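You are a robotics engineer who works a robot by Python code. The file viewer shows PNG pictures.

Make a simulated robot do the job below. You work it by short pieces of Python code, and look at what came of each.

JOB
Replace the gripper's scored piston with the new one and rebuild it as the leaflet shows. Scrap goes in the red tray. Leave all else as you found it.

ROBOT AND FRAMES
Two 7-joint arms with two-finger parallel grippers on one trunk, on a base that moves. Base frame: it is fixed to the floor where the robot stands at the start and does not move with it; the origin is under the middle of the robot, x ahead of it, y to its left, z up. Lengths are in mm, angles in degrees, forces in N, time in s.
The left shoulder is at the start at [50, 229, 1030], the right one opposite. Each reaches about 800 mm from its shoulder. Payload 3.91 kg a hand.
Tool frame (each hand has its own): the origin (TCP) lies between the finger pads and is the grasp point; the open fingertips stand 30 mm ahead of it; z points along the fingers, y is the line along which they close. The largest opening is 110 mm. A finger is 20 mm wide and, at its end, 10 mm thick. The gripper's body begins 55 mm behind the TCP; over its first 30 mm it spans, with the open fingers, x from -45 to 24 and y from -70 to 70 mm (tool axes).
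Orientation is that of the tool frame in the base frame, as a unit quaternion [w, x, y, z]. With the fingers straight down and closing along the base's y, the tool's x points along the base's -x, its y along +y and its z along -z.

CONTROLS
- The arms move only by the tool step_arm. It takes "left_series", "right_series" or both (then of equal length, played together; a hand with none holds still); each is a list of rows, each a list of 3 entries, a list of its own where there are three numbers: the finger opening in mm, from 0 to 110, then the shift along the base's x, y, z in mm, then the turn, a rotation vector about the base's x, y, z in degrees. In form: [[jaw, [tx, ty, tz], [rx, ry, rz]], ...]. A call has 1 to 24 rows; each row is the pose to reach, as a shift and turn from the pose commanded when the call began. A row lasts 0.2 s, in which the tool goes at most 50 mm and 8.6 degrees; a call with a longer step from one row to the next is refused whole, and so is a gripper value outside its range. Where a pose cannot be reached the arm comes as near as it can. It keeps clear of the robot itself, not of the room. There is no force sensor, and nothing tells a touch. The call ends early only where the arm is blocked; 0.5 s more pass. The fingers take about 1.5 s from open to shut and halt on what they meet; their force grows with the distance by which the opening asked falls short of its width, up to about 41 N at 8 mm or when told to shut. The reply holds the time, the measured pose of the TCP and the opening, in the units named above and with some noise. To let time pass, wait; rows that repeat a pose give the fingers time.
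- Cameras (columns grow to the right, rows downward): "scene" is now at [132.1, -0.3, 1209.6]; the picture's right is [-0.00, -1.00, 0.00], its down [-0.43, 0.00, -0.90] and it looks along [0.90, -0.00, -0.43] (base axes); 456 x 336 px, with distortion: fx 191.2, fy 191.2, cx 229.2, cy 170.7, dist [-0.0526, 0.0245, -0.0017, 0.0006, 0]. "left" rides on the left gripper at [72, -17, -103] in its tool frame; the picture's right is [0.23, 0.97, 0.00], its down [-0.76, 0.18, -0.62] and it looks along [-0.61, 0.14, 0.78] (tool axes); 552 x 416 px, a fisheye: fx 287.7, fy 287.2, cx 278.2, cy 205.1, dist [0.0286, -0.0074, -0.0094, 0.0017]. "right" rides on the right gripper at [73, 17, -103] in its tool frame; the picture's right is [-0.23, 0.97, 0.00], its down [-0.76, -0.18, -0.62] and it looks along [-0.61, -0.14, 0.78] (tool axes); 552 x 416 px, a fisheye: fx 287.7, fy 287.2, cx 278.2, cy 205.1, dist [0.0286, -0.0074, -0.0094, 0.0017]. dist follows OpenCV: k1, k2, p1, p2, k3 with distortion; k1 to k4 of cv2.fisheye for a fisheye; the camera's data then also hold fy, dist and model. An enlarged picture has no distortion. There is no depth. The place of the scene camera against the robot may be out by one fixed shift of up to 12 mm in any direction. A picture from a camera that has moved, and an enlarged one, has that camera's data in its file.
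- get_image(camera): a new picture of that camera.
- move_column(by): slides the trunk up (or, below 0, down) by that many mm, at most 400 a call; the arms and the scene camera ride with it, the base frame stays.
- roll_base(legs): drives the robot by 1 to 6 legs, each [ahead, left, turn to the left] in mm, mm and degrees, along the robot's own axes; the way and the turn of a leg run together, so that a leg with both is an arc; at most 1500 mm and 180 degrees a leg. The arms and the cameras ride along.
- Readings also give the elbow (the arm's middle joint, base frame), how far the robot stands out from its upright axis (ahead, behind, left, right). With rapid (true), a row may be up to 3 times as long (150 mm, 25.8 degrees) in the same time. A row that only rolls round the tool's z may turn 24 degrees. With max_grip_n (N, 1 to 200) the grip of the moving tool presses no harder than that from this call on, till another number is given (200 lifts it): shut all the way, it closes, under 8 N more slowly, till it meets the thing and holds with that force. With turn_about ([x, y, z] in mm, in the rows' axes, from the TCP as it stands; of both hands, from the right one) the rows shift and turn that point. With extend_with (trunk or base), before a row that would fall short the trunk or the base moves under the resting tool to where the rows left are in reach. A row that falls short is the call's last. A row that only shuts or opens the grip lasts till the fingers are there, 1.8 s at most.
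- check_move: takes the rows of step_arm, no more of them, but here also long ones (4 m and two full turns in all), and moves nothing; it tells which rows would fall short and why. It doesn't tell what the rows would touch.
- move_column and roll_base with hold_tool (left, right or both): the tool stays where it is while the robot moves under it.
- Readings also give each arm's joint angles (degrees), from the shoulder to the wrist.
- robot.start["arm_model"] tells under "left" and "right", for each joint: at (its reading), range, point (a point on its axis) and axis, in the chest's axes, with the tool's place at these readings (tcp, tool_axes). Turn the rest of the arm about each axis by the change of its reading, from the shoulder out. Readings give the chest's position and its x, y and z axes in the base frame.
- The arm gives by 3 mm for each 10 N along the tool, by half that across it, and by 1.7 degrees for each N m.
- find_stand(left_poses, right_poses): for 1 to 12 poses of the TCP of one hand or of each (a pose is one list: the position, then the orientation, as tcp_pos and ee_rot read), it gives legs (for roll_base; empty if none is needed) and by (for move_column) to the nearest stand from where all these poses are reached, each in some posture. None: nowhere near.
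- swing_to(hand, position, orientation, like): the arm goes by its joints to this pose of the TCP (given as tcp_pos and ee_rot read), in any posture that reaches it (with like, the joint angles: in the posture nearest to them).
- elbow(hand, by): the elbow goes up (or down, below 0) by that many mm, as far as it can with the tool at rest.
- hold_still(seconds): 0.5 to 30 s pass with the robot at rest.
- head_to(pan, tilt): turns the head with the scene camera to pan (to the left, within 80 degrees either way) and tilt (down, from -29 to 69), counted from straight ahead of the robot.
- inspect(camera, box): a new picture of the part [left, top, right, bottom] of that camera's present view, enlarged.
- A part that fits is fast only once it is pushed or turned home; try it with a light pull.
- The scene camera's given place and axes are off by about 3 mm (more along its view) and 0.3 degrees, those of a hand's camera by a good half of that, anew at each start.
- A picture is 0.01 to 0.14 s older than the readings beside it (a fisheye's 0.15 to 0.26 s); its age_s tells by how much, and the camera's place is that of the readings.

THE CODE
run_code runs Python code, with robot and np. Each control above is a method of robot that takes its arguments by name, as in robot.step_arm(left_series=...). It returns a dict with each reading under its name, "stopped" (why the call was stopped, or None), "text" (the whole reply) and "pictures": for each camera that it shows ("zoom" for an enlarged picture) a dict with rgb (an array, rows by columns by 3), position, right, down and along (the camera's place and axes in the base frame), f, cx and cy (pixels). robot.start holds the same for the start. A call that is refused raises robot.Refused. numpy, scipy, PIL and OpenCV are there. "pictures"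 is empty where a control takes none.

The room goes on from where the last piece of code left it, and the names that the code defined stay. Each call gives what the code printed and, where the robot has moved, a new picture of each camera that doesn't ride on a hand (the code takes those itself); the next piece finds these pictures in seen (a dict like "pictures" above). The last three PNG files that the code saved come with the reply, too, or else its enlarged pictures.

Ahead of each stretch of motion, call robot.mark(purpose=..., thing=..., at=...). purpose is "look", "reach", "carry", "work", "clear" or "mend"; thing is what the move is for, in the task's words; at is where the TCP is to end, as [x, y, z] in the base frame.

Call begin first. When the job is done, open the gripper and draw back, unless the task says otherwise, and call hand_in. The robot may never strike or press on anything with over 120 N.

Request:
begin()

```text
The code runs in /workdir/runs/start0.
time_s: 0.0
left_tcp_pos: [417.1, 187.9, 1019.8]
left_ee_rot: [0.0, 0.0, 1.0, 0.0]
left_width: 109.8
left_joint angles: [99.8, 42.5, -68.6, 103.1, 104.6, -115.2, 65.4]
left_elbow: [286.2, 423.2, 1076.8]
right_tcp_pos: [363.5, -204.9, 987.2]
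right_ee_rot: [-0.001, 0.0, 1.0, 0.0]
right_width: 110.1
right_joint angles: [91.4, 50.0, -61.6, 118.5, -74.1, 115.2, -107.7]
right_elbow: [264.5, -454.7, 1046.5]
trunk travel left (down, up): [-250.0, 253.0]
robot x, y, heading: [0.1, -2.3, -0.1]
stands out: [462.0, 295.0, 494.0, 524.0]
chest position: [-0.3, 1.1, 1029.3]
chest axes: [[1.0, 0.0, 0.0], [0.0, 1.0, 0.0], [0.0, 0.0, 1.0]]
head pan, tilt: [-0.1, 25.7]
at 0 s; pictures: scene
```

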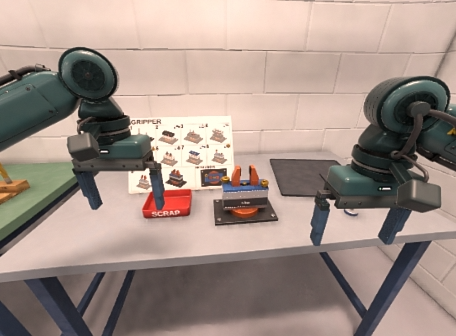

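```python
from PIL import Image
import json
print(robot.start.keys())
def show(p,name):
    Image.fromarray(np.asarray(p['rgb']).astype('uint8')).save(name)
r=robot.inspect(camera='scene',box=[120,105,245,200]); show(r['pictures']['zoom'],'a.png'); print(r['text'])
r=robot.inspect(camera='scene',box=[205,155,290,230]); show(r['pictures']['zoom'],'b.png')
r=robot.inspect(camera='scene',box=[260,140,420,250]); show(r['pictures']['zoom'],'c.png')
print({k:v for k,v in r['pictures']['zoom'].items() if k!='rgb'}, r['pictures']['zoom']['rgb'].shape)
print(robot.start['arm_model'])
```

```text
dict_keys(['stopped', 'text', 'time_s', 'left_tcp_pos', 'left_ee_rot', 'left_width', 'left_joint angles', 'left_elbow', 'right_tcp_pos', 'right_ee_rot', 'right_width', 'right_joint angles', 'right_elbow', 'trunk travel left (down, up)', 'robot x, y, heading', 'stands out', 'chest position', 'chest axes', 'head pan, tilt', 'pictures', 'arm_model'])
3.45 times; it has an f, cx and cy of its own
{'position': array([ 1.3210e+02, -3.0000e-01,  1.2096e+03]), 'right': array([-0.0026, -1.    ,  0.    ]), 'down': array([-0.4329,  0.0011, -0.9014]), 'along': array([ 0.9014, -0.0024, -0.4329]), 'f': 527.5, 'cx': -85.2, 'cy': 96.8, 'age_s': 0.038} (334, 456, 3)
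{'left': {'at': [99.77, 42.46, -68.62, 103.14, 104.59, -115.17, 65.37], 'range': [[-66.0, 170.0], [-23.0, 147.0], [-147.0, 147.0], [2.0, 144.0], [-164.0, 164.0], [-115.0, 115.0], [-172.0, 172.0]], 'point': [[50.0, 164.6, 0.0], [50.0, 229.0, 0.0], [117.6, 291.8, 11.6], [286.5, 424.6, 48.1], [339.5, 355.6, 93.5], [416.6, 187.8, 180.3], [416.6, 187.8, 125.3]], 'axis': [[0.0, -1.0, 0.0], [-0.1697, 0.0, 0.9855], [-0.727, -0.6751, -0.1252], [0.4005, -0.2689, -0.8759], [-0.3778, 0.8224, -0.4252], [-0.9087, -0.4174, 0.0002], [0.0002, 0.0001, 1.0]], 'slides': [False, False, False, False, False, False, False], 'tcp': [416.5, 187.8, -9.7], 'tool_axes': [[-1.0, -0.0007, 0.0002], [-0.0007, 1.0, -0.0001], [-0.0002, -0.0001, -1.0]]}, 'right': {'at': [91.35, 49.99, -61.56, 118.48, -74.11, 115.16, -107.72], 'range': [[-66.0, 170.0], [-23.0, 147.0], [-147.0, 147.0], [2.0, 144.0], [-164.0, 164.0], [-115.0, 115.0], [-172.0, 172.0]], 'point': [[50.0, -164.6, 0.0], [50.0, -229.0, 0.0], [109.8, -300.2, 1.4], [262.5, -455.1, 14.5], [306.6, -380.4, 60.3], [362.7, -204.5, 147.0], [362.8, -204.5, 92.0]], 'axis': [[0.0, -1.0, 0.0], [0.0236, 0.0, -0.9997], [0.6428, -0.7659, 0.0152], [-0.3853, -0.3062, 0.8705], [0.2754, 0.8622, 0.4252], [-0.9526, 0.3043, -0.0001], [0.0001, -0.0001, -1.0]], 'slides': [False, False, False, False, False, False, False], 'tcp': [362.8, -204.5, -43.0], 'tool_axes': [[-1.0, 0.0, -0.0001], [0.0, 1.0, -0.0001], [0.0001, -0.0001, -1.0]]}}
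at 0 s; pictures: a.png, b.png, c.png
```

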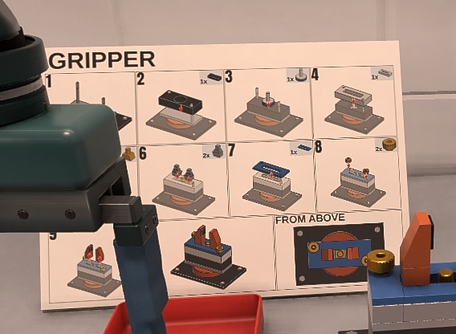

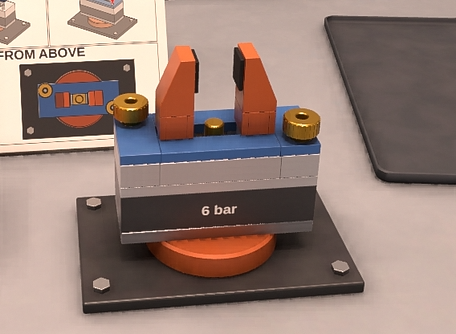

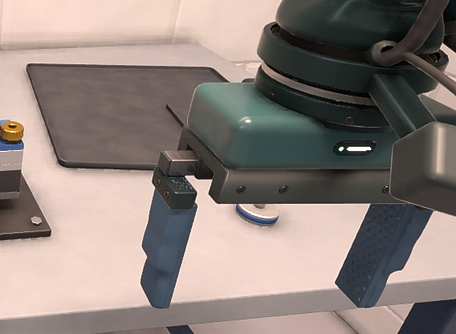

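```python
def big(p,name,s=2):
    im=Image.fromarray(np.asarray(p['rgb']).astype('uint8')); im=im.resize((int(im.width*s),int(im.height*s)),Image.LANCZOS); im.save(name)
r=robot.get_image(camera='left'); big(r['pictures']['left'],'a.png',1.6); print({k:v for k,v in r['pictures']['left'].items() if k!='rgb'})
r=robot.get_image(camera='right'); big(r['pictures']['right'],'b.png',1.6)
r=robot.inspect(camera='scene',box=[155,118,235,177]); big(r['pictures']['zoom'],'c.png')
```

```text
{'position': array([ 344.2,  169.9, 1123.9]), 'right': array([-0.228 ,  0.9737,  0.    ]), 'down': array([0.7616, 0.1783, 0.6231]), 'along': array([ 0.6067,  0.1421, -0.7822]), 'f': 287.7, 'cx': 278.2, 'cy': 205.1, 'fy': 287.2, 'dist': array([ 0.0286, -0.0074, -0.0094,  0.0017]), 'model': 'fisheye', 'age_s': 0.177}
at 0 s; pictures: a.png, b.png, c.png
```

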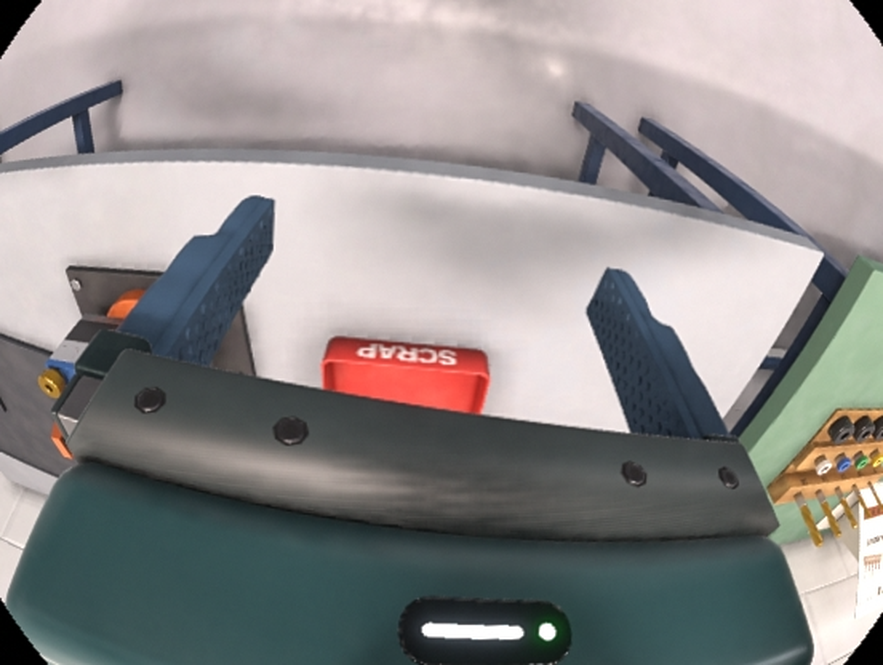

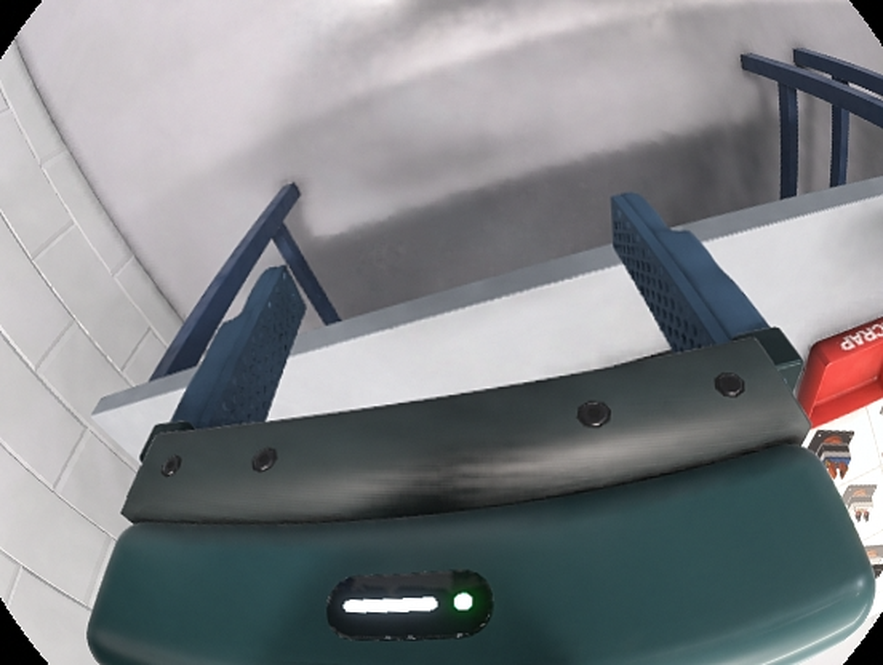

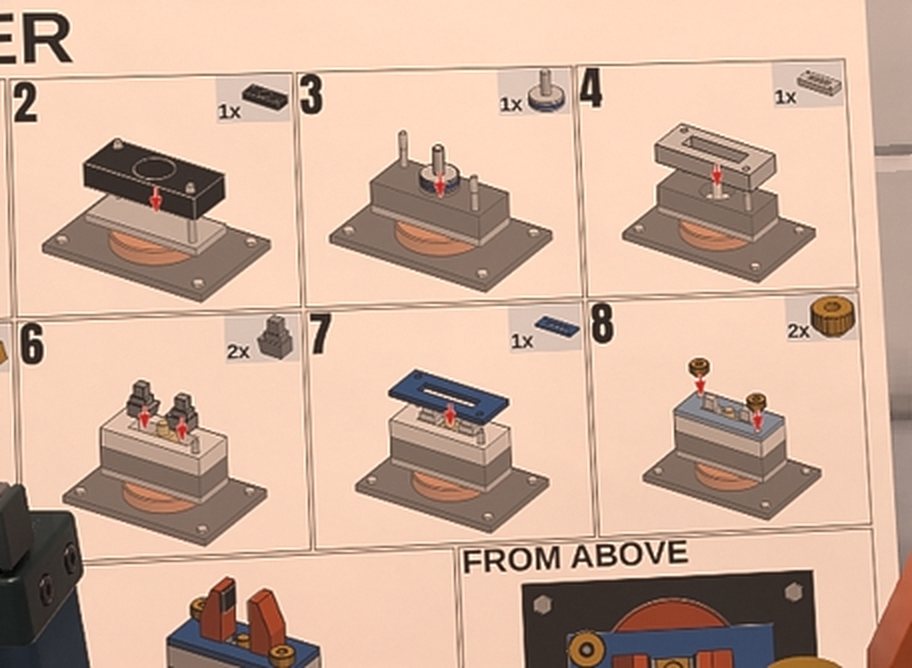

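```python
r=robot.inspect(camera='scene',box=[155,122,207,162]); big(r['pictures']['zoom'],'a.png')
r=robot.inspect(camera='scene',box=[185,122,237,162]); big(r['pictures']['zoom'],'b.png')
r=robot.inspect(camera='scene',box=[160,158,232,198]); big(r['pictures']['zoom'],'c.png')
```

```text
at 0 s; pictures: a.png, b.png, c.png
```

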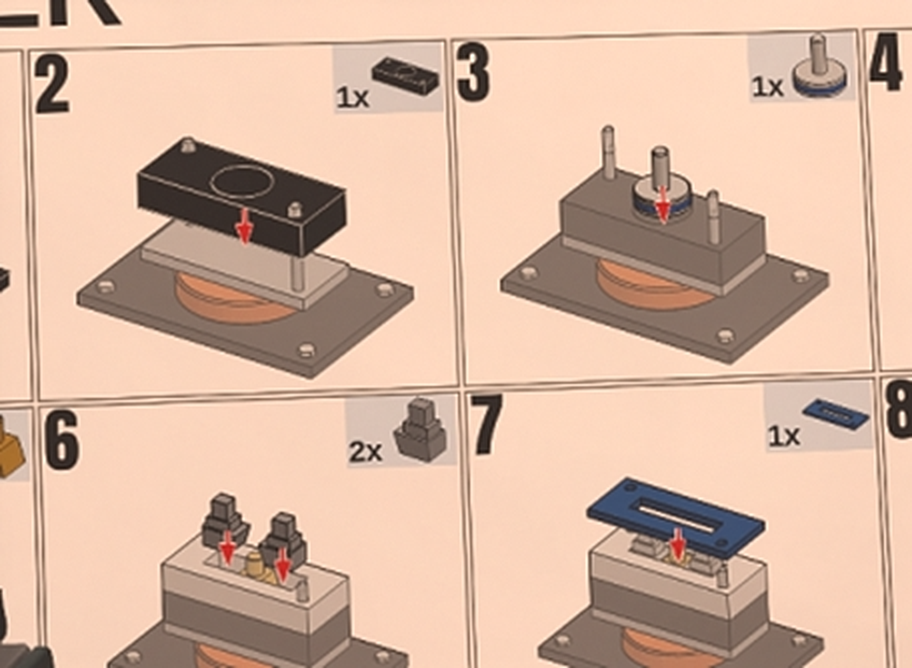

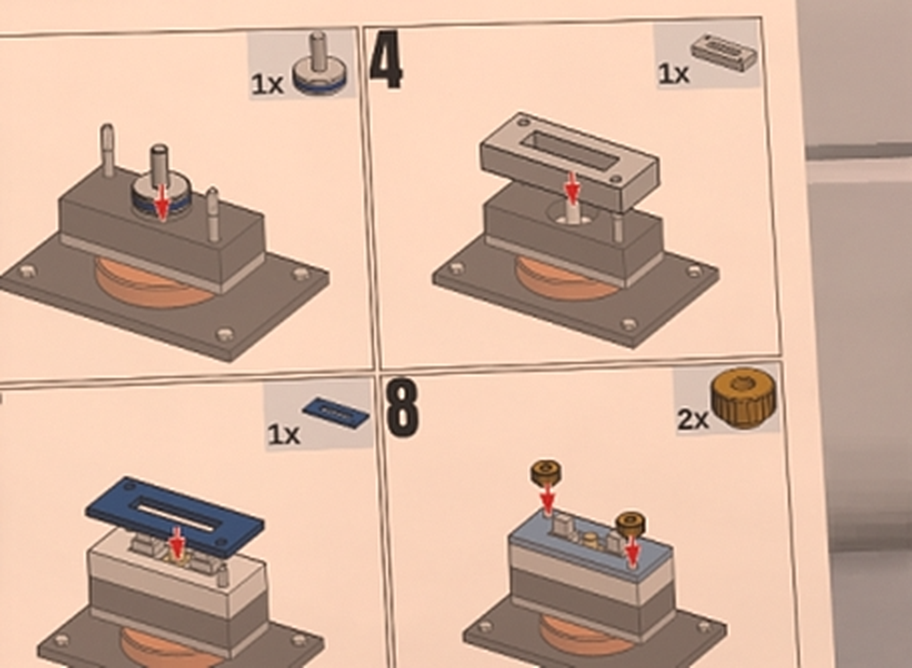

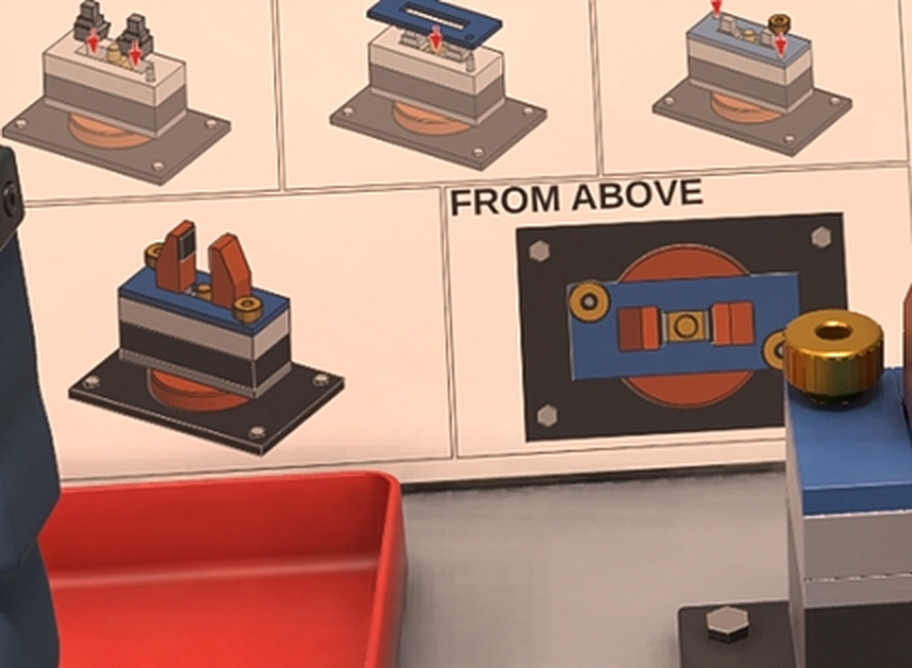

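```python
r=robot.inspect(camera='scene',box=[120,140,196,196]); big(r['pictures']['zoom'],'a.png')
r=robot.inspect(camera='scene',box=[208,160,284,228]); big(r['pictures']['zoom'],'b.png')
r=robot.inspect(camera='scene',box=[310,178,386,234]); big(r['pictures']['zoom'],'c.png')
```

```text
at 0 s; pictures: a.png, b.png, c.png
```

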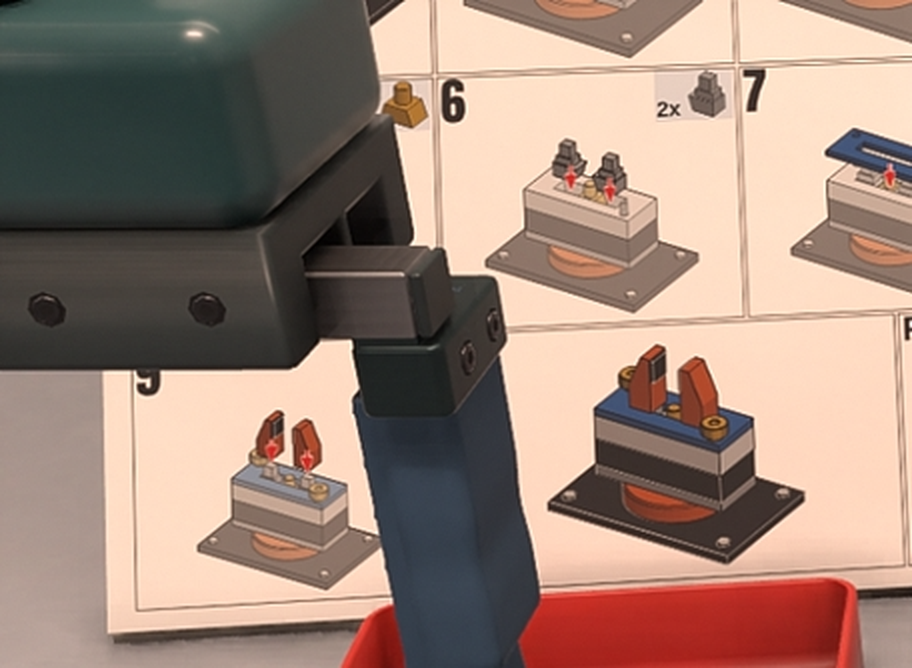

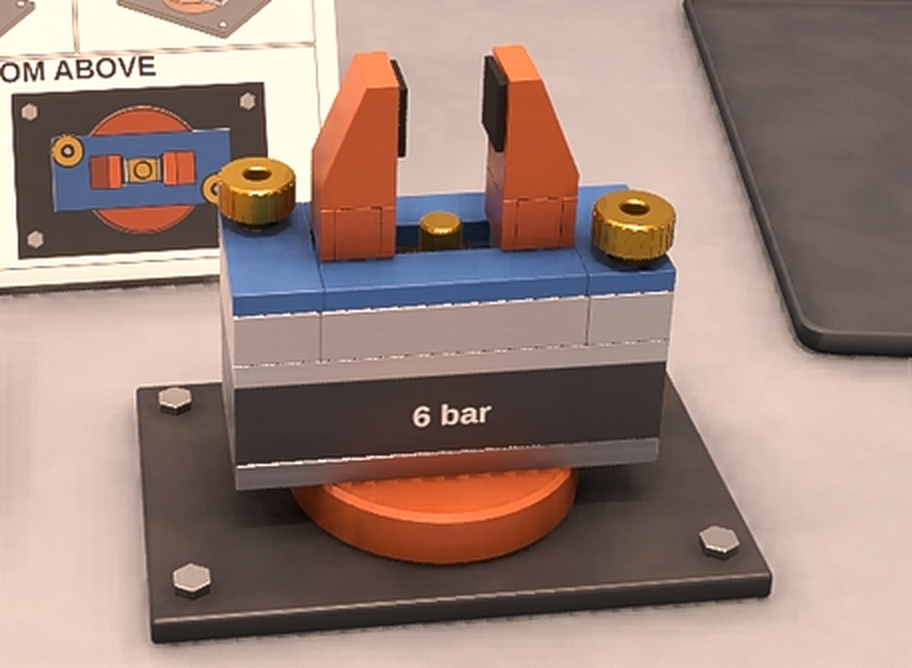

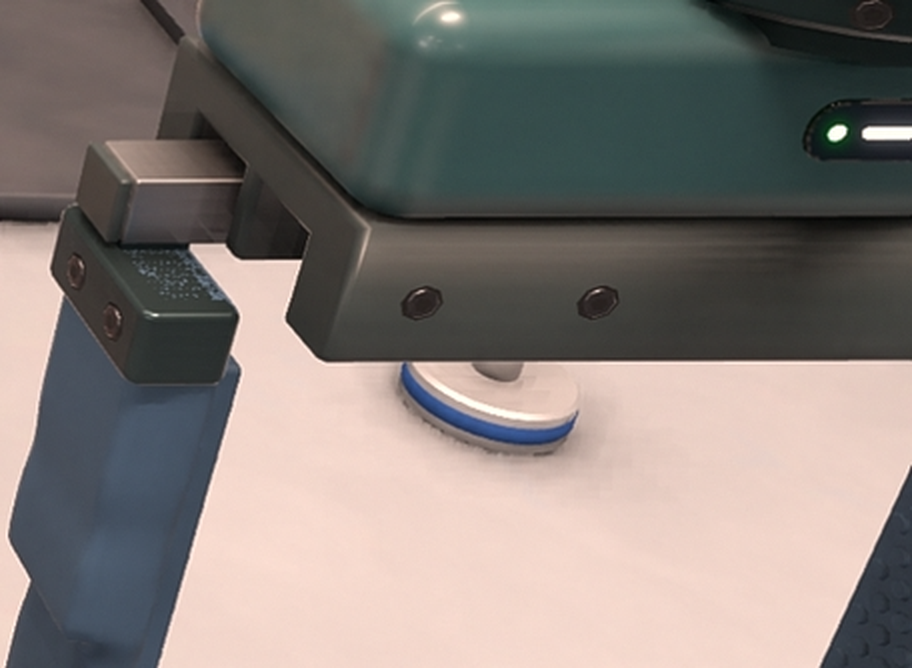

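```python
import cv2
from scipy.spatial.transform import Rotation as Rot
np.set_printoptions(precision=2,suppress=True)
def ray(p,u,v):
    f=p['f']; fy=p.get('fy',f)
    K=np.array([[f,0,p['cx']],[0,fy,p['cy']],[0,0,1.]])
    pt=np.array([[[u,v]]],float)
    if p.get('model')=='fisheye':
        x,y=cv2.fisheye.undistortPoints(pt,K,np.array(p['dist'],float))[0,0]
    elif 'dist' in p and p['dist'] is not None:
        x,y=cv2.undistortPoints(pt,K,np.array(p['dist'],float))[0,0]
    else:
        x,y=(u-p['cx'])/f,(v-p['cy'])/fy
    d=x*np.array(p['right'])+y*np.array(p['down'])+np.array(p['along'])
    return np.array(p['position'],float),d/np.linalg.norm(d)
def proj(p,P):
    P=np.atleast_2d(np.array(P,float))-np.array(p['position'])
    c=np.stack([P@np.array(p['right']),P@np.array(p['down']),P@np.array(p['along'])],1)
    f=p['f']; fy=p.get('fy',f)
    K=np.array([[f,0,p['cx']],[0,fy,p['cy']],[0,0,1.]])
    if p.get('model')=='fisheye':
        return cv2.fisheye.projectPoints(c[:,None,:],np.zeros(3),np.zeros(3),K,np.array(p['dist'],float))[0][:,0]
    if 'dist' in p and p['dist'] is not None:
        return cv2.projectPoints(c,np.zeros(3),np.zeros(3),K,np.array(p['dist'],float))[0][:,0]
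    return np.stack([c[:,0]/c[:,2]*f+p['cx'],c[:,1]/c[:,2]*fy+p['cy']],1)
def onz(p,u,v,z):
    o,d=ray(p,u,v); return o+d*(z-o[2])/d[2]
def tri(rs):
    A=np.zeros((3,3));b=np.zeros(3)
    for o,d in rs:
        M=np.eye(3)-np.outer(d,d);A+=M;b+=M@o
    X=np.linalg.solve(A,b)
    return X,[round(float(np.linalg.norm(np.cross(X-o,d))),2) for o,d in rs]
def U(u,s=2): return (u+0.5)/s-0.5
def rz(p,u,v,s=2): return ray(p,U(u,s),U(v,s))
def oz(p,u,v,z,s=2): return onz(p,U(u,s),U(v,s),z)
def zoom(cam,box,name,s=2):
    r=robot.inspect(camera=cam,box=[int(round(b)) for b in box]); p=r['pictures']['zoom']; big(p,name,s); return p
def meta(p): return {k:v for k,v in p.items() if k!='rgb'}
S0=zoom('scene',[208,160,284,228],'a.png')
L0=zoom('left',[10,150,130,270],'b.png')
L1=zoom('left',[180,180,320,280],'c.png')
print(meta(S0),S0['rgb'].shape);print(meta(L0),L0['rgb'].shape)
```

```text
{'position': array([ 132.1,   -0.3, 1209.6]), 'right': array([-0., -1.,  0.]), 'down': array([-0.43,  0.  , -0.9 ]), 'along': array([ 0.9 , -0.  , -0.43]), 'f': 930.6, 'cx': 145.5, 'cy': 52.2, 'age_s': 0.038} (334, 456, 3)
{'position': array([ 344.2,  169.9, 1123.9]), 'right': array([-0.23,  0.97,  0.  ]), 'down': array([0.76, 0.18, 0.62]), 'along': array([ 0.61,  0.14, -0.78]), 'f': 702.4, 'cx': 946.2, 'cy': 257.7, 'age_s': 0.177} (552, 552, 3)
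at 0 s; pictures: a.png, b.png, c.png
```

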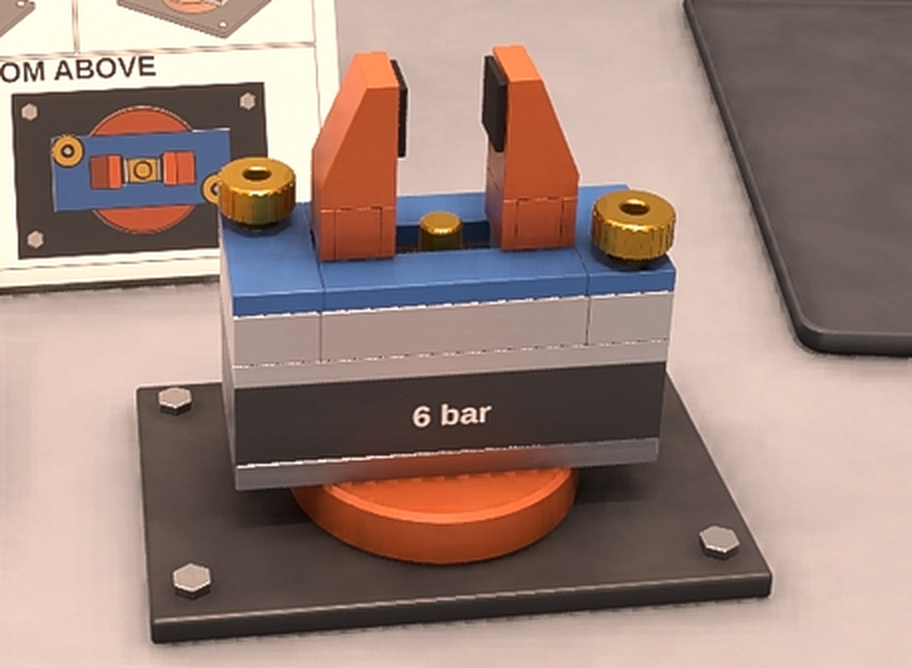

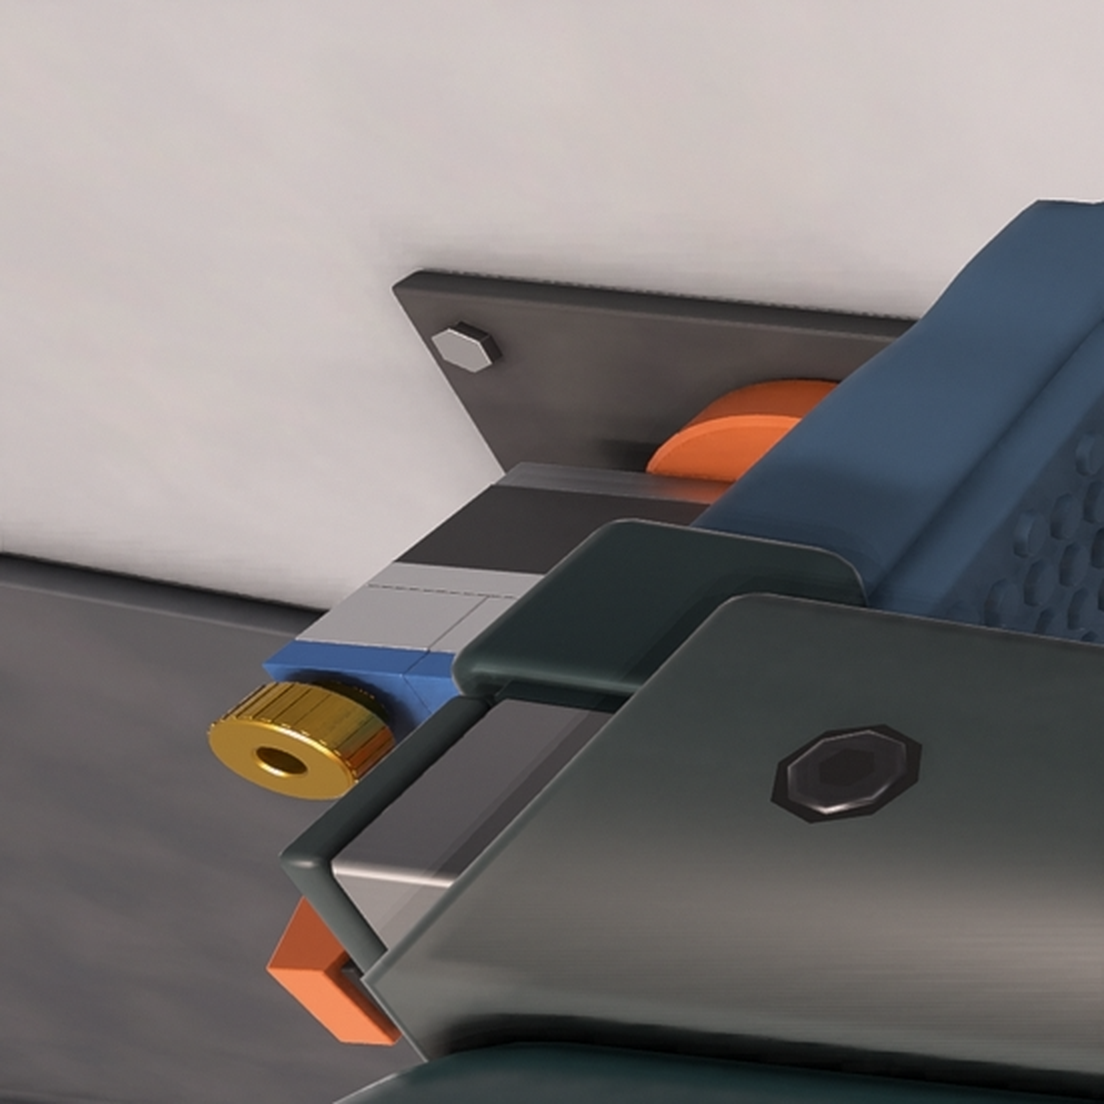

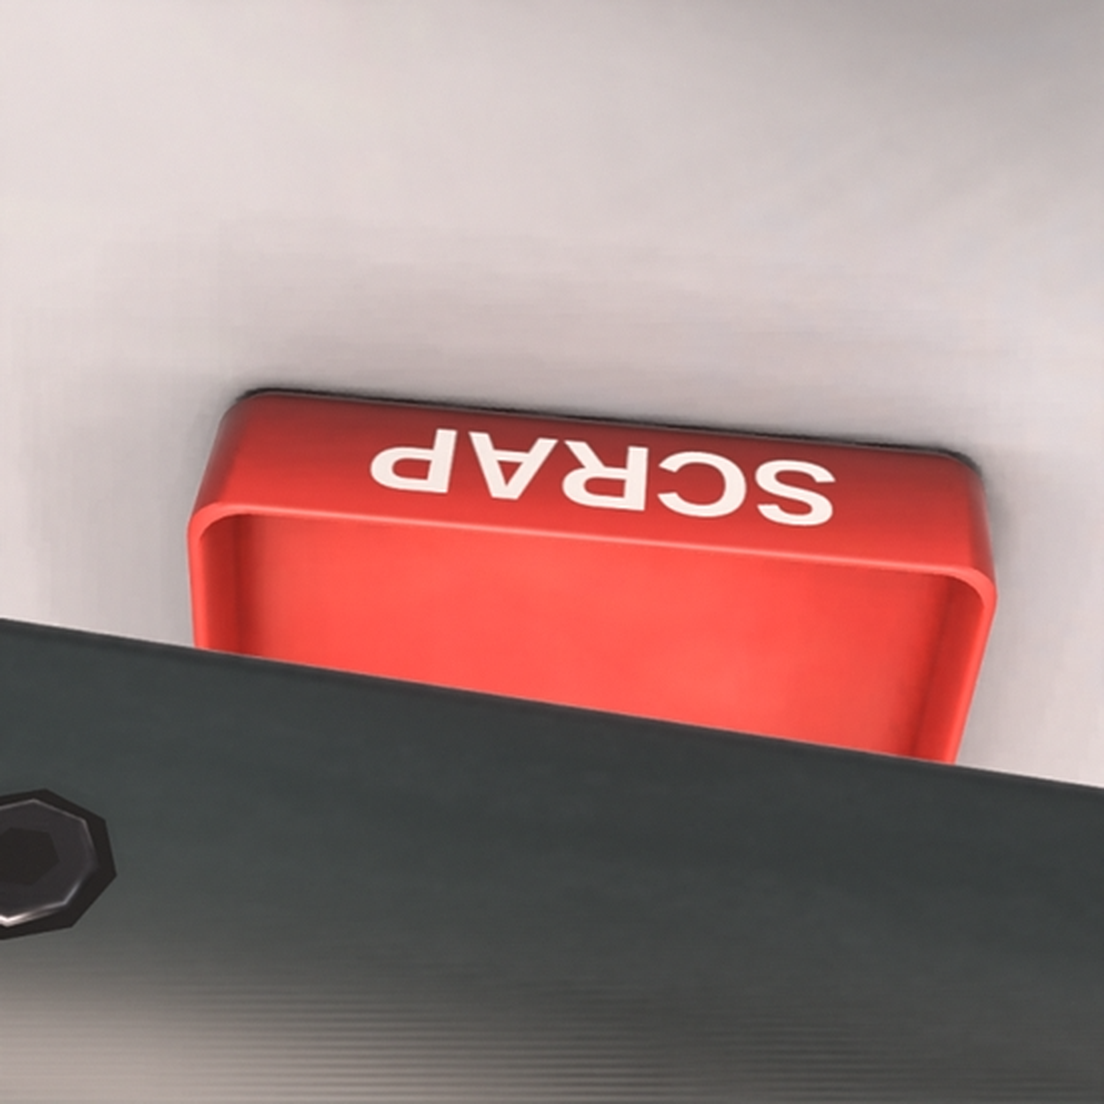

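```python
prs={'bolt':((719,539),(460,348)),'nut':((633,207),(281,760)),'platecorner top':((772,574),(394,287)),'platecorner bot':((770,597),(415,270)),'cover corner':((676,268),(264,665)),'base bot':((658,461),(519,463)),'hous bot':((665,363),(395,563)),'fingtop':((540,75),(268,966))}
for k,(a,b) in prs.items():
    print(k,tri([rz(S0,*a),rz(L0,*b)]))
```

```text
bolt (array([ 609.07, -138.25,  823.55]), [2.07, 2.07])
nut (array([ 638.95, -107.55,  928.21]), [2.38, 2.38])
platecorner top (array([ 598.25, -153.25,  818.  ]), [2.36, 2.36])
platecorner bot (array([ 597.14, -153.36,  810.41]), [1.77, 1.77])
cover corner (array([ 630.83, -120.88,  911.11]), [2.32, 2.32])
base bot (array([ 630.17, -121.25,  838.78]), [1.88, 1.88])
hous bot (array([ 630.03, -120.3 ,  877.35]), [1.6, 1.6])
fingtop (array([641.25, -76.46, 971.84]), [2.86, 2.86])
at 0 s; pictures: none, as the robot has not moved
```

```python
for k,(u,v,z) in {'cover FL':(232,297,911),'cover FR':(676,268,911),'cover BR':(628,185,911),'nutL':(255,175,928),'nutR':(633,207,928),'plate FL':(151,620,818),'plate FR':(772,574,818),'plate BL':(135,389,818),'boltFL':(191,578,823),'boltBL':(175,398,823),
 'fingL bot FL':(322,262,911.5),'fingL bot FR':(395,257,911.5),'fingR bot FL':(502,250,911.5),'fingR bot FR':(574,245,911.5),'fingL top FL':(362,84,972),'fingL top FR':(397,82,972),'fingL top BL':(355,54,972),'fingL top BR':(387,52,972),'fingR top FL':(508,76,972),'fingR top FR':(540,74,972),'fingR top BL':(492,47,972),'fingR top BR':(524,45,972),'wedge':(440,221,910)}.items():
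    print(k,oz(S0,u,v,z))
sc=robot.start['pictures']['scene']; print(meta(sc))
for k,(u,v,z) in {'mat BL':(270,159,813),'mat FL':(282,196,813),'mat BR':(337,160,813),'piston':(351,212,818),'tray FL':(143,208,838),'tray FR':(190,207,838),'tray BR':(191,189,838),'table front':(228,256,810),'table front2':(430,230,810),'table front 3':(10,271,810),'leaflet BL':(129,194,810),'leaflet BR':(235,187,810),'wall':(300,153,810)}.items():
    print(k,onz(sc,u,v,z))
M0=zoom('scene',[262,145,362,220],'a.png')
M1=zoom('scene',[330,140,456,260],'b.png')
```

```text
cover FL [618.55  16.55 911.  ]
cover FR [ 635.47 -122.15  911.  ]
cover BR [ 690.63 -116.24  911.  ]
nutL [666.01  10.11 928.  ]
nutR [ 644.2  -108.79  928.  ]
plate FL [580.76  41.82 818.  ]
plate FR [ 601.73 -154.72  818.  ]
plate BL [705.63  55.89 818.  ]
boltFL [594.31  29.99 823.  ]
boltBL [692.57  40.3  823.  ]
fingL bot FL [638.6  -11.25 911.5 ]
fingL bot FR [641.65 -34.38 911.5 ]
fingR bot FL [645.96 -68.68 911.5 ]
fingR bot FR [649.07 -92.04 911.5 ]
fingL top FL [641.36 -22.94 972.  ]
fingL top FR [642.76 -33.59 972.  ]
fingL top BL [663.55 -21.57 972.  ]
fingL top BR [665.06 -31.65 972.  ]
fingR top FL [647.01 -67.65 972.  ]
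fingR top FR [648.44 -77.58 972.  ]
fingR top BL [668.85 -64.95 972.  ]
fingR top BR [670.38 -75.22 972.  ]
wedge [667.56 -50.6  910.  ]
{'position': array([ 132.1,   -0.3, 1209.6]), 'right': array([-0., -1.,  0.]), 'down': array([-0.43,  0.  , -0.9 ]), 'along': array([ 0.9 , -0.  , -0.43]), 'f': 191.2, 'cx': 229.2, 'cy': 170.7, 'fy': 191.2, 'dist': array([-0.05,  0.02, -0.  ,  0.  ,  0.  ]), 'model': 'radial', 'age_s': 0.038}
mat BL [1105.85 -227.39  813.  ]
mat FL [ 736.82 -200.93  813.  ]
mat BR [1091.   -595.79  813.  ]
piston [ 630.15 -403.83  818.  ]
tray FL [628.57 276.02 838.  ]
tray FR [635.32 124.93 838.  ]
tray BR [747.47 141.43 838.  ]
table front [467.95   1.87 810.  ]
table front2 [ 552.38 -598.24  810.  ]
table front 3 [423.66 509.25 810.  ]
leaflet BL [754.8  388.22 810.  ]
leaflet BR [809.62 -25.9  810.  ]
wall [1208.71 -429.63  810.  ]
at 0 s; pictures: a.png, b.png
```

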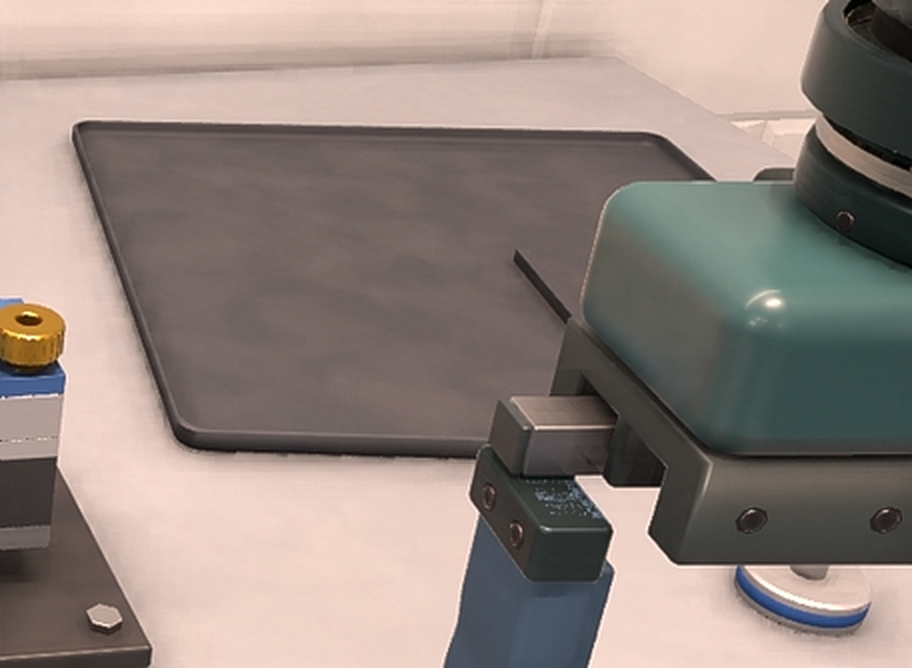

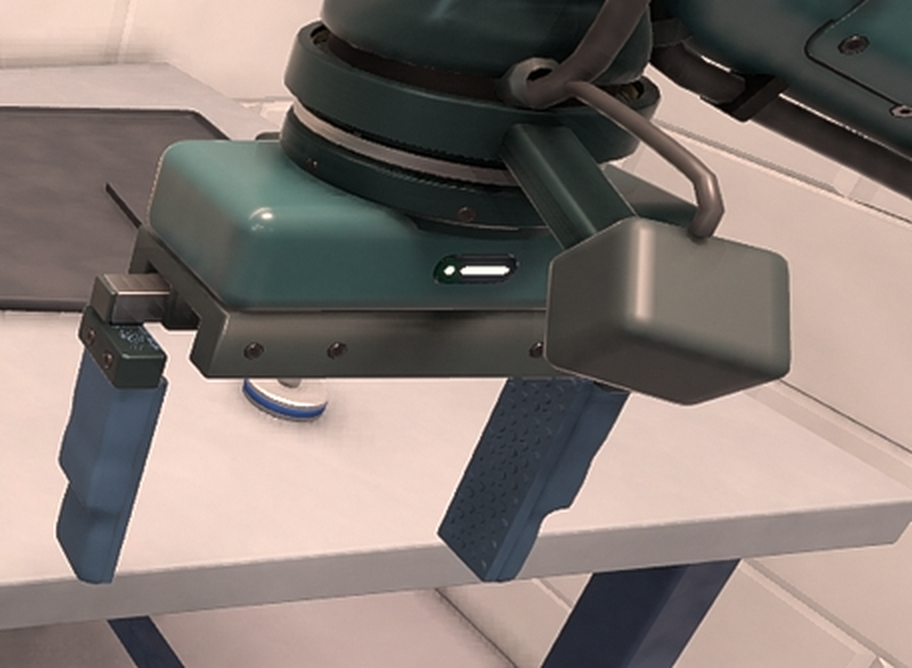

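```python
R0=Rot.from_quat([0,1,0,0])  # xyzw: tool down, x->-x
def Ry(yaw): return Rot.from_euler('z',yaw,degrees=True)*R0
def q_wxyz(R): 
    q=R.as_quat(); return [float(q[3]),float(q[0]),float(q[1]),float(q[2])]
def R_of(q): return Rot.from_quat([q[1],q[2],q[3],q[0]])
poses=[[655,-49,1020],[655,-49,920],[670,170,900],[780,-250,848],[850,-250,848],[850,-400,848],[630,-404,870]]
print(robot.find_stand(right_poses=[p+q_wxyz(Ry(-83.5)) for p in poses])['text'])
print(robot.find_stand(right_poses=[p+q_wxyz(Ry(-83.5)) for p in poses[:3]+poses[-1:]])['text'])
print('stick',oz(M0,517,258,813),oz(M0,568,320,813), 'mat FL',oz(M0,182,435,816),oz(M0,470,445,816))
for nm,(u,v) in {'legL':(90,335),'legR':(358,335),'legBL':(104,335),'legBR':(365,311)}.items(): print(nm,ray(sc,u,v), onz(sc,u,v,0))
rp=robot.get_image(camera='right')['pictures']['right']; lp=robot.get_image(camera='left')['pictures']['left']
print('R foot',onz(rp,293/1.6,186/1.6,0),'L foot',onz(rp,745/1.6,57/1.6,0),onz(rp,797/1.6,52/1.6,0),' from left cam',onz(lp,120/1.6,85/1.6,0),onz(lp,578/1.6,105/1.6,0),onz(lp,643/1.6,122/1.6,0))
```

```text
legs: [[300.0, 0.0, 0.0], [0.0, 0.0, 15.0]]
by: 0.0
legs: [[225.0, 150.0, 0.0]]
by: 0.0
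stick [ 919.04 -423.49  813.  ] [ 851.13 -419.2   813.  ] mat FL [ 743.17 -201.38  816.  ] [ 734.99 -322.91  816.  ]
legL (array([ 132.1,   -0.3, 1209.6]), array([ 0.34,  0.49, -0.8 ])) [640.68 735.15   0.  ]
legR (array([ 132.1,   -0.3, 1209.6]), array([ 0.34, -0.46, -0.82])) [ 637.65 -681.85    0.  ]
legBL (array([ 132.1,   -0.3, 1209.6]), array([ 0.35,  0.45, -0.82])) [639.84 661.41   0.  ]
legBR (array([ 132.1,   -0.3, 1209.6]), array([ 0.39, -0.5 , -0.77])) [ 750.95 -794.46    0.  ]
R foot [ 594.91 -658.99    0.  ] L foot [464.83 537.86   0.  ] [447.4 717.5   0. ]  from left cam [ 602.3  -663.98    0.  ] [467.5  529.83   0.  ] [452.63 708.68   0.  ]
at 0 s; pictures: scene
```

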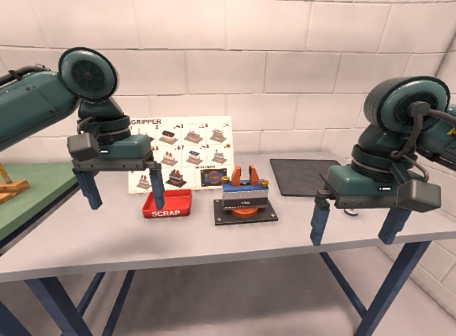

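```python
robot.mark(purpose='look',thing='the gripper and the floor before the table',at=[363.5,-204.9,987.2])
r=robot.head_to(pan=-12,tilt=46); print(r['text'])
```

```text
time_s: 1.2
left_tcp_pos: [417.1, 187.9, 1019.8]
left_ee_rot: [0.0, 0.0, 1.0, 0.0]
left_width: 109.8
left_joint angles: [99.8, 42.5, -68.6, 103.1, 104.6, -115.2, 65.4]
left_elbow: [286.2, 423.2, 1076.8]
right_tcp_pos: [363.5, -204.9, 987.3]
right_ee_rot: [-0.001, 0.0, 1.0, 0.0]
right_width: 110.1
right_joint angles: [91.4, 50.0, -61.6, 118.5, -74.1, 115.2, -107.7]
right_elbow: [264.5, -454.7, 1046.5]
trunk travel left (down, up): [-250.0, 253.0]
robot x, y, heading: [0.1, -2.3, -0.1]
stands out: [462.0, 295.0, 494.0, 524.0]
chest position: [-0.3, 1.1, 1029.3]
chest axes: [[1.0, 0.0, 0.0], [0.0, 1.0, 0.0], [0.0, 0.0, 1.0]]
head pan, tilt: [-12.0, 45.9]
at 1 s; pictures: scene
```

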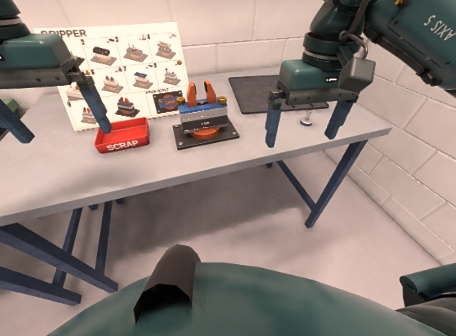

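```python
print(meta(seen['scene']))
M2=zoom('scene',[262,80,342,140],'a.png')
zoom('scene',[50,20,130,80],'b.png')
zoom('scene',[50,60,150,135],'c.png')
for z in (1130,1100,1050): print(onz(seen['scene'],228,264,z),onz(seen['scene'],180,245,z))
```

```text
{'position': array([ 116.3,  -18.5, 1175.5]), 'right': array([-0.21, -0.98,  0.  ]), 'down': array([-0.7 ,  0.15, -0.7 ]), 'along': array([ 0.68, -0.14, -0.72]), 'f': 191.2, 'cx': 229.2, 'cy': 170.7, 'fy': 191.2, 'dist': array([-0.05,  0.02, -0.  ,  0.  ,  0.  ]), 'model': 'radial', 'age_s': 0.045}
[ 130.66  -21.26 1130.  ] [ 137.36  -10.75 1130.  ]
[ 140.13  -23.09 1100.  ] [ 151.24   -5.64 1100.  ]
[ 155.91  -26.13 1050.  ] [ 174.39    2.88 1050.  ]
at 1 s; pictures: a.png, b.png, c.png
```

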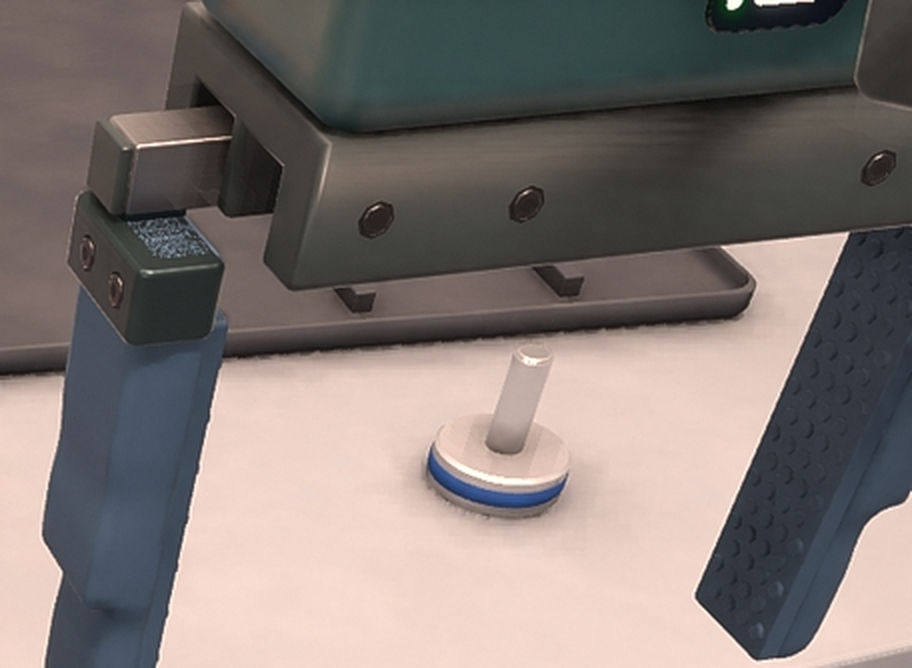

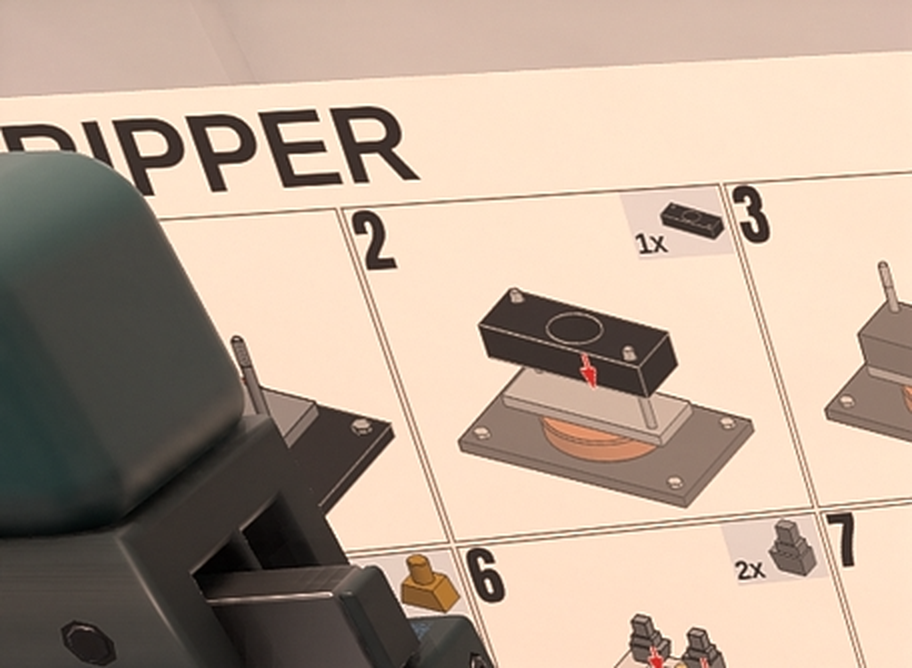

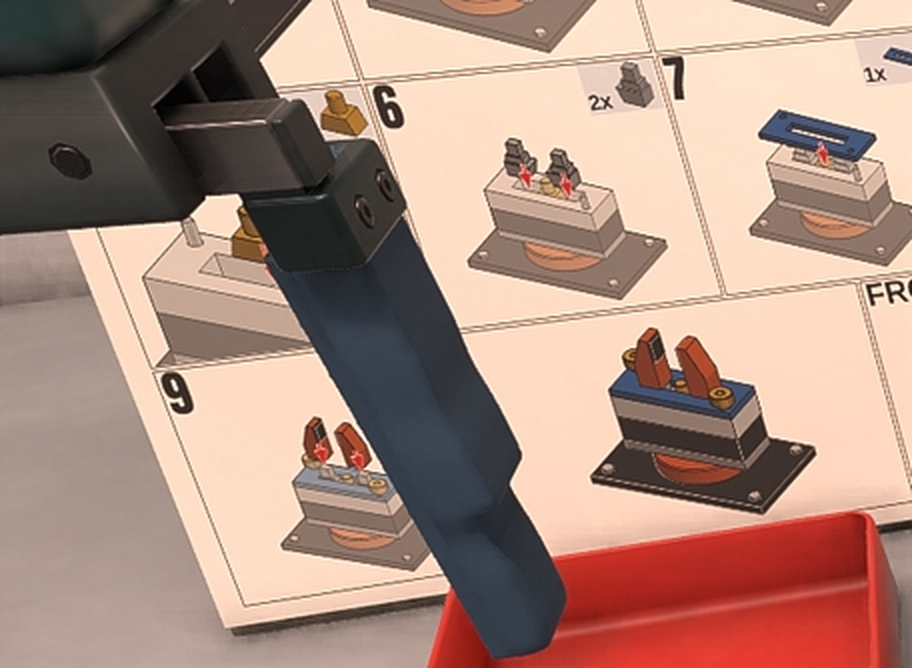

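```python
robot.mark(purpose='reach',thing='the gripper on the bench',at=[603.5,-235,987])
r=robot.roll_base(legs=[[240,-30,0]]); print(r['text']); last=r
```

```text
time_s: 3.3
left_tcp_pos: [654.6, 157.1, 1020.1]
left_ee_rot: [0.0, 0.0, 1.0, 0.0]
left_width: 109.8
left_joint angles: [99.8, 42.5, -68.6, 103.1, 104.6, -115.2, 65.4]
left_elbow: [525.2, 395.4, 1078.8]
right_tcp_pos: [601.6, -234.5, 986.6]
right_ee_rot: [-0.001, 0.0, 1.0, 0.0]
right_width: 110.1
right_joint angles: [91.4, 50.0, -61.6, 118.5, -74.1, 115.2, -107.7]
right_elbow: [500.8, -483.7, 1041.6]
trunk travel left (down, up): [-250.0, 253.0]
robot x, y, heading: [235.5, -28.8, 0.1]
stands out: [462.0, 295.0, 494.0, 524.0]
chest position: [237.5, -29.1, 1028.8]
chest axes: [[1.0, 0.0, -0.0002], [0.0, 1.0, 0.0], [0.0002, 0.0, 1.0]]
head pan, tilt: [-12.0, 45.9]
at 3 s; pictures: scene
```

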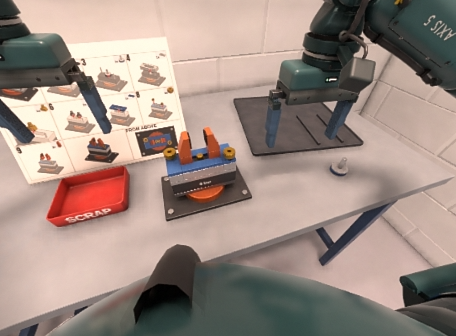

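```python
S1=zoom('scene',[158,120,246,205],'a.png')
r=robot.get_image(camera='right'); RP1=r['pictures']['right']; big(RP1,'b.png',1.6)
r=robot.get_image(camera='left'); LP1=r['pictures']['left']; big(LP1,'c.png',1.6)
print(meta(S1),S1['rgb'].shape)
```

```text
{'position': array([ 354.8,  -48.5, 1175.4]), 'right': array([-0.21, -0.98,  0.  ]), 'down': array([-0.7 ,  0.15, -0.7 ]), 'along': array([ 0.68, -0.14, -0.72]), 'f': 743.8, 'cx': 335.1, 'cy': 198.8, 'age_s': 0.041} (334, 456, 3)
at 3 s; pictures: a.png, b.png, c.png
```

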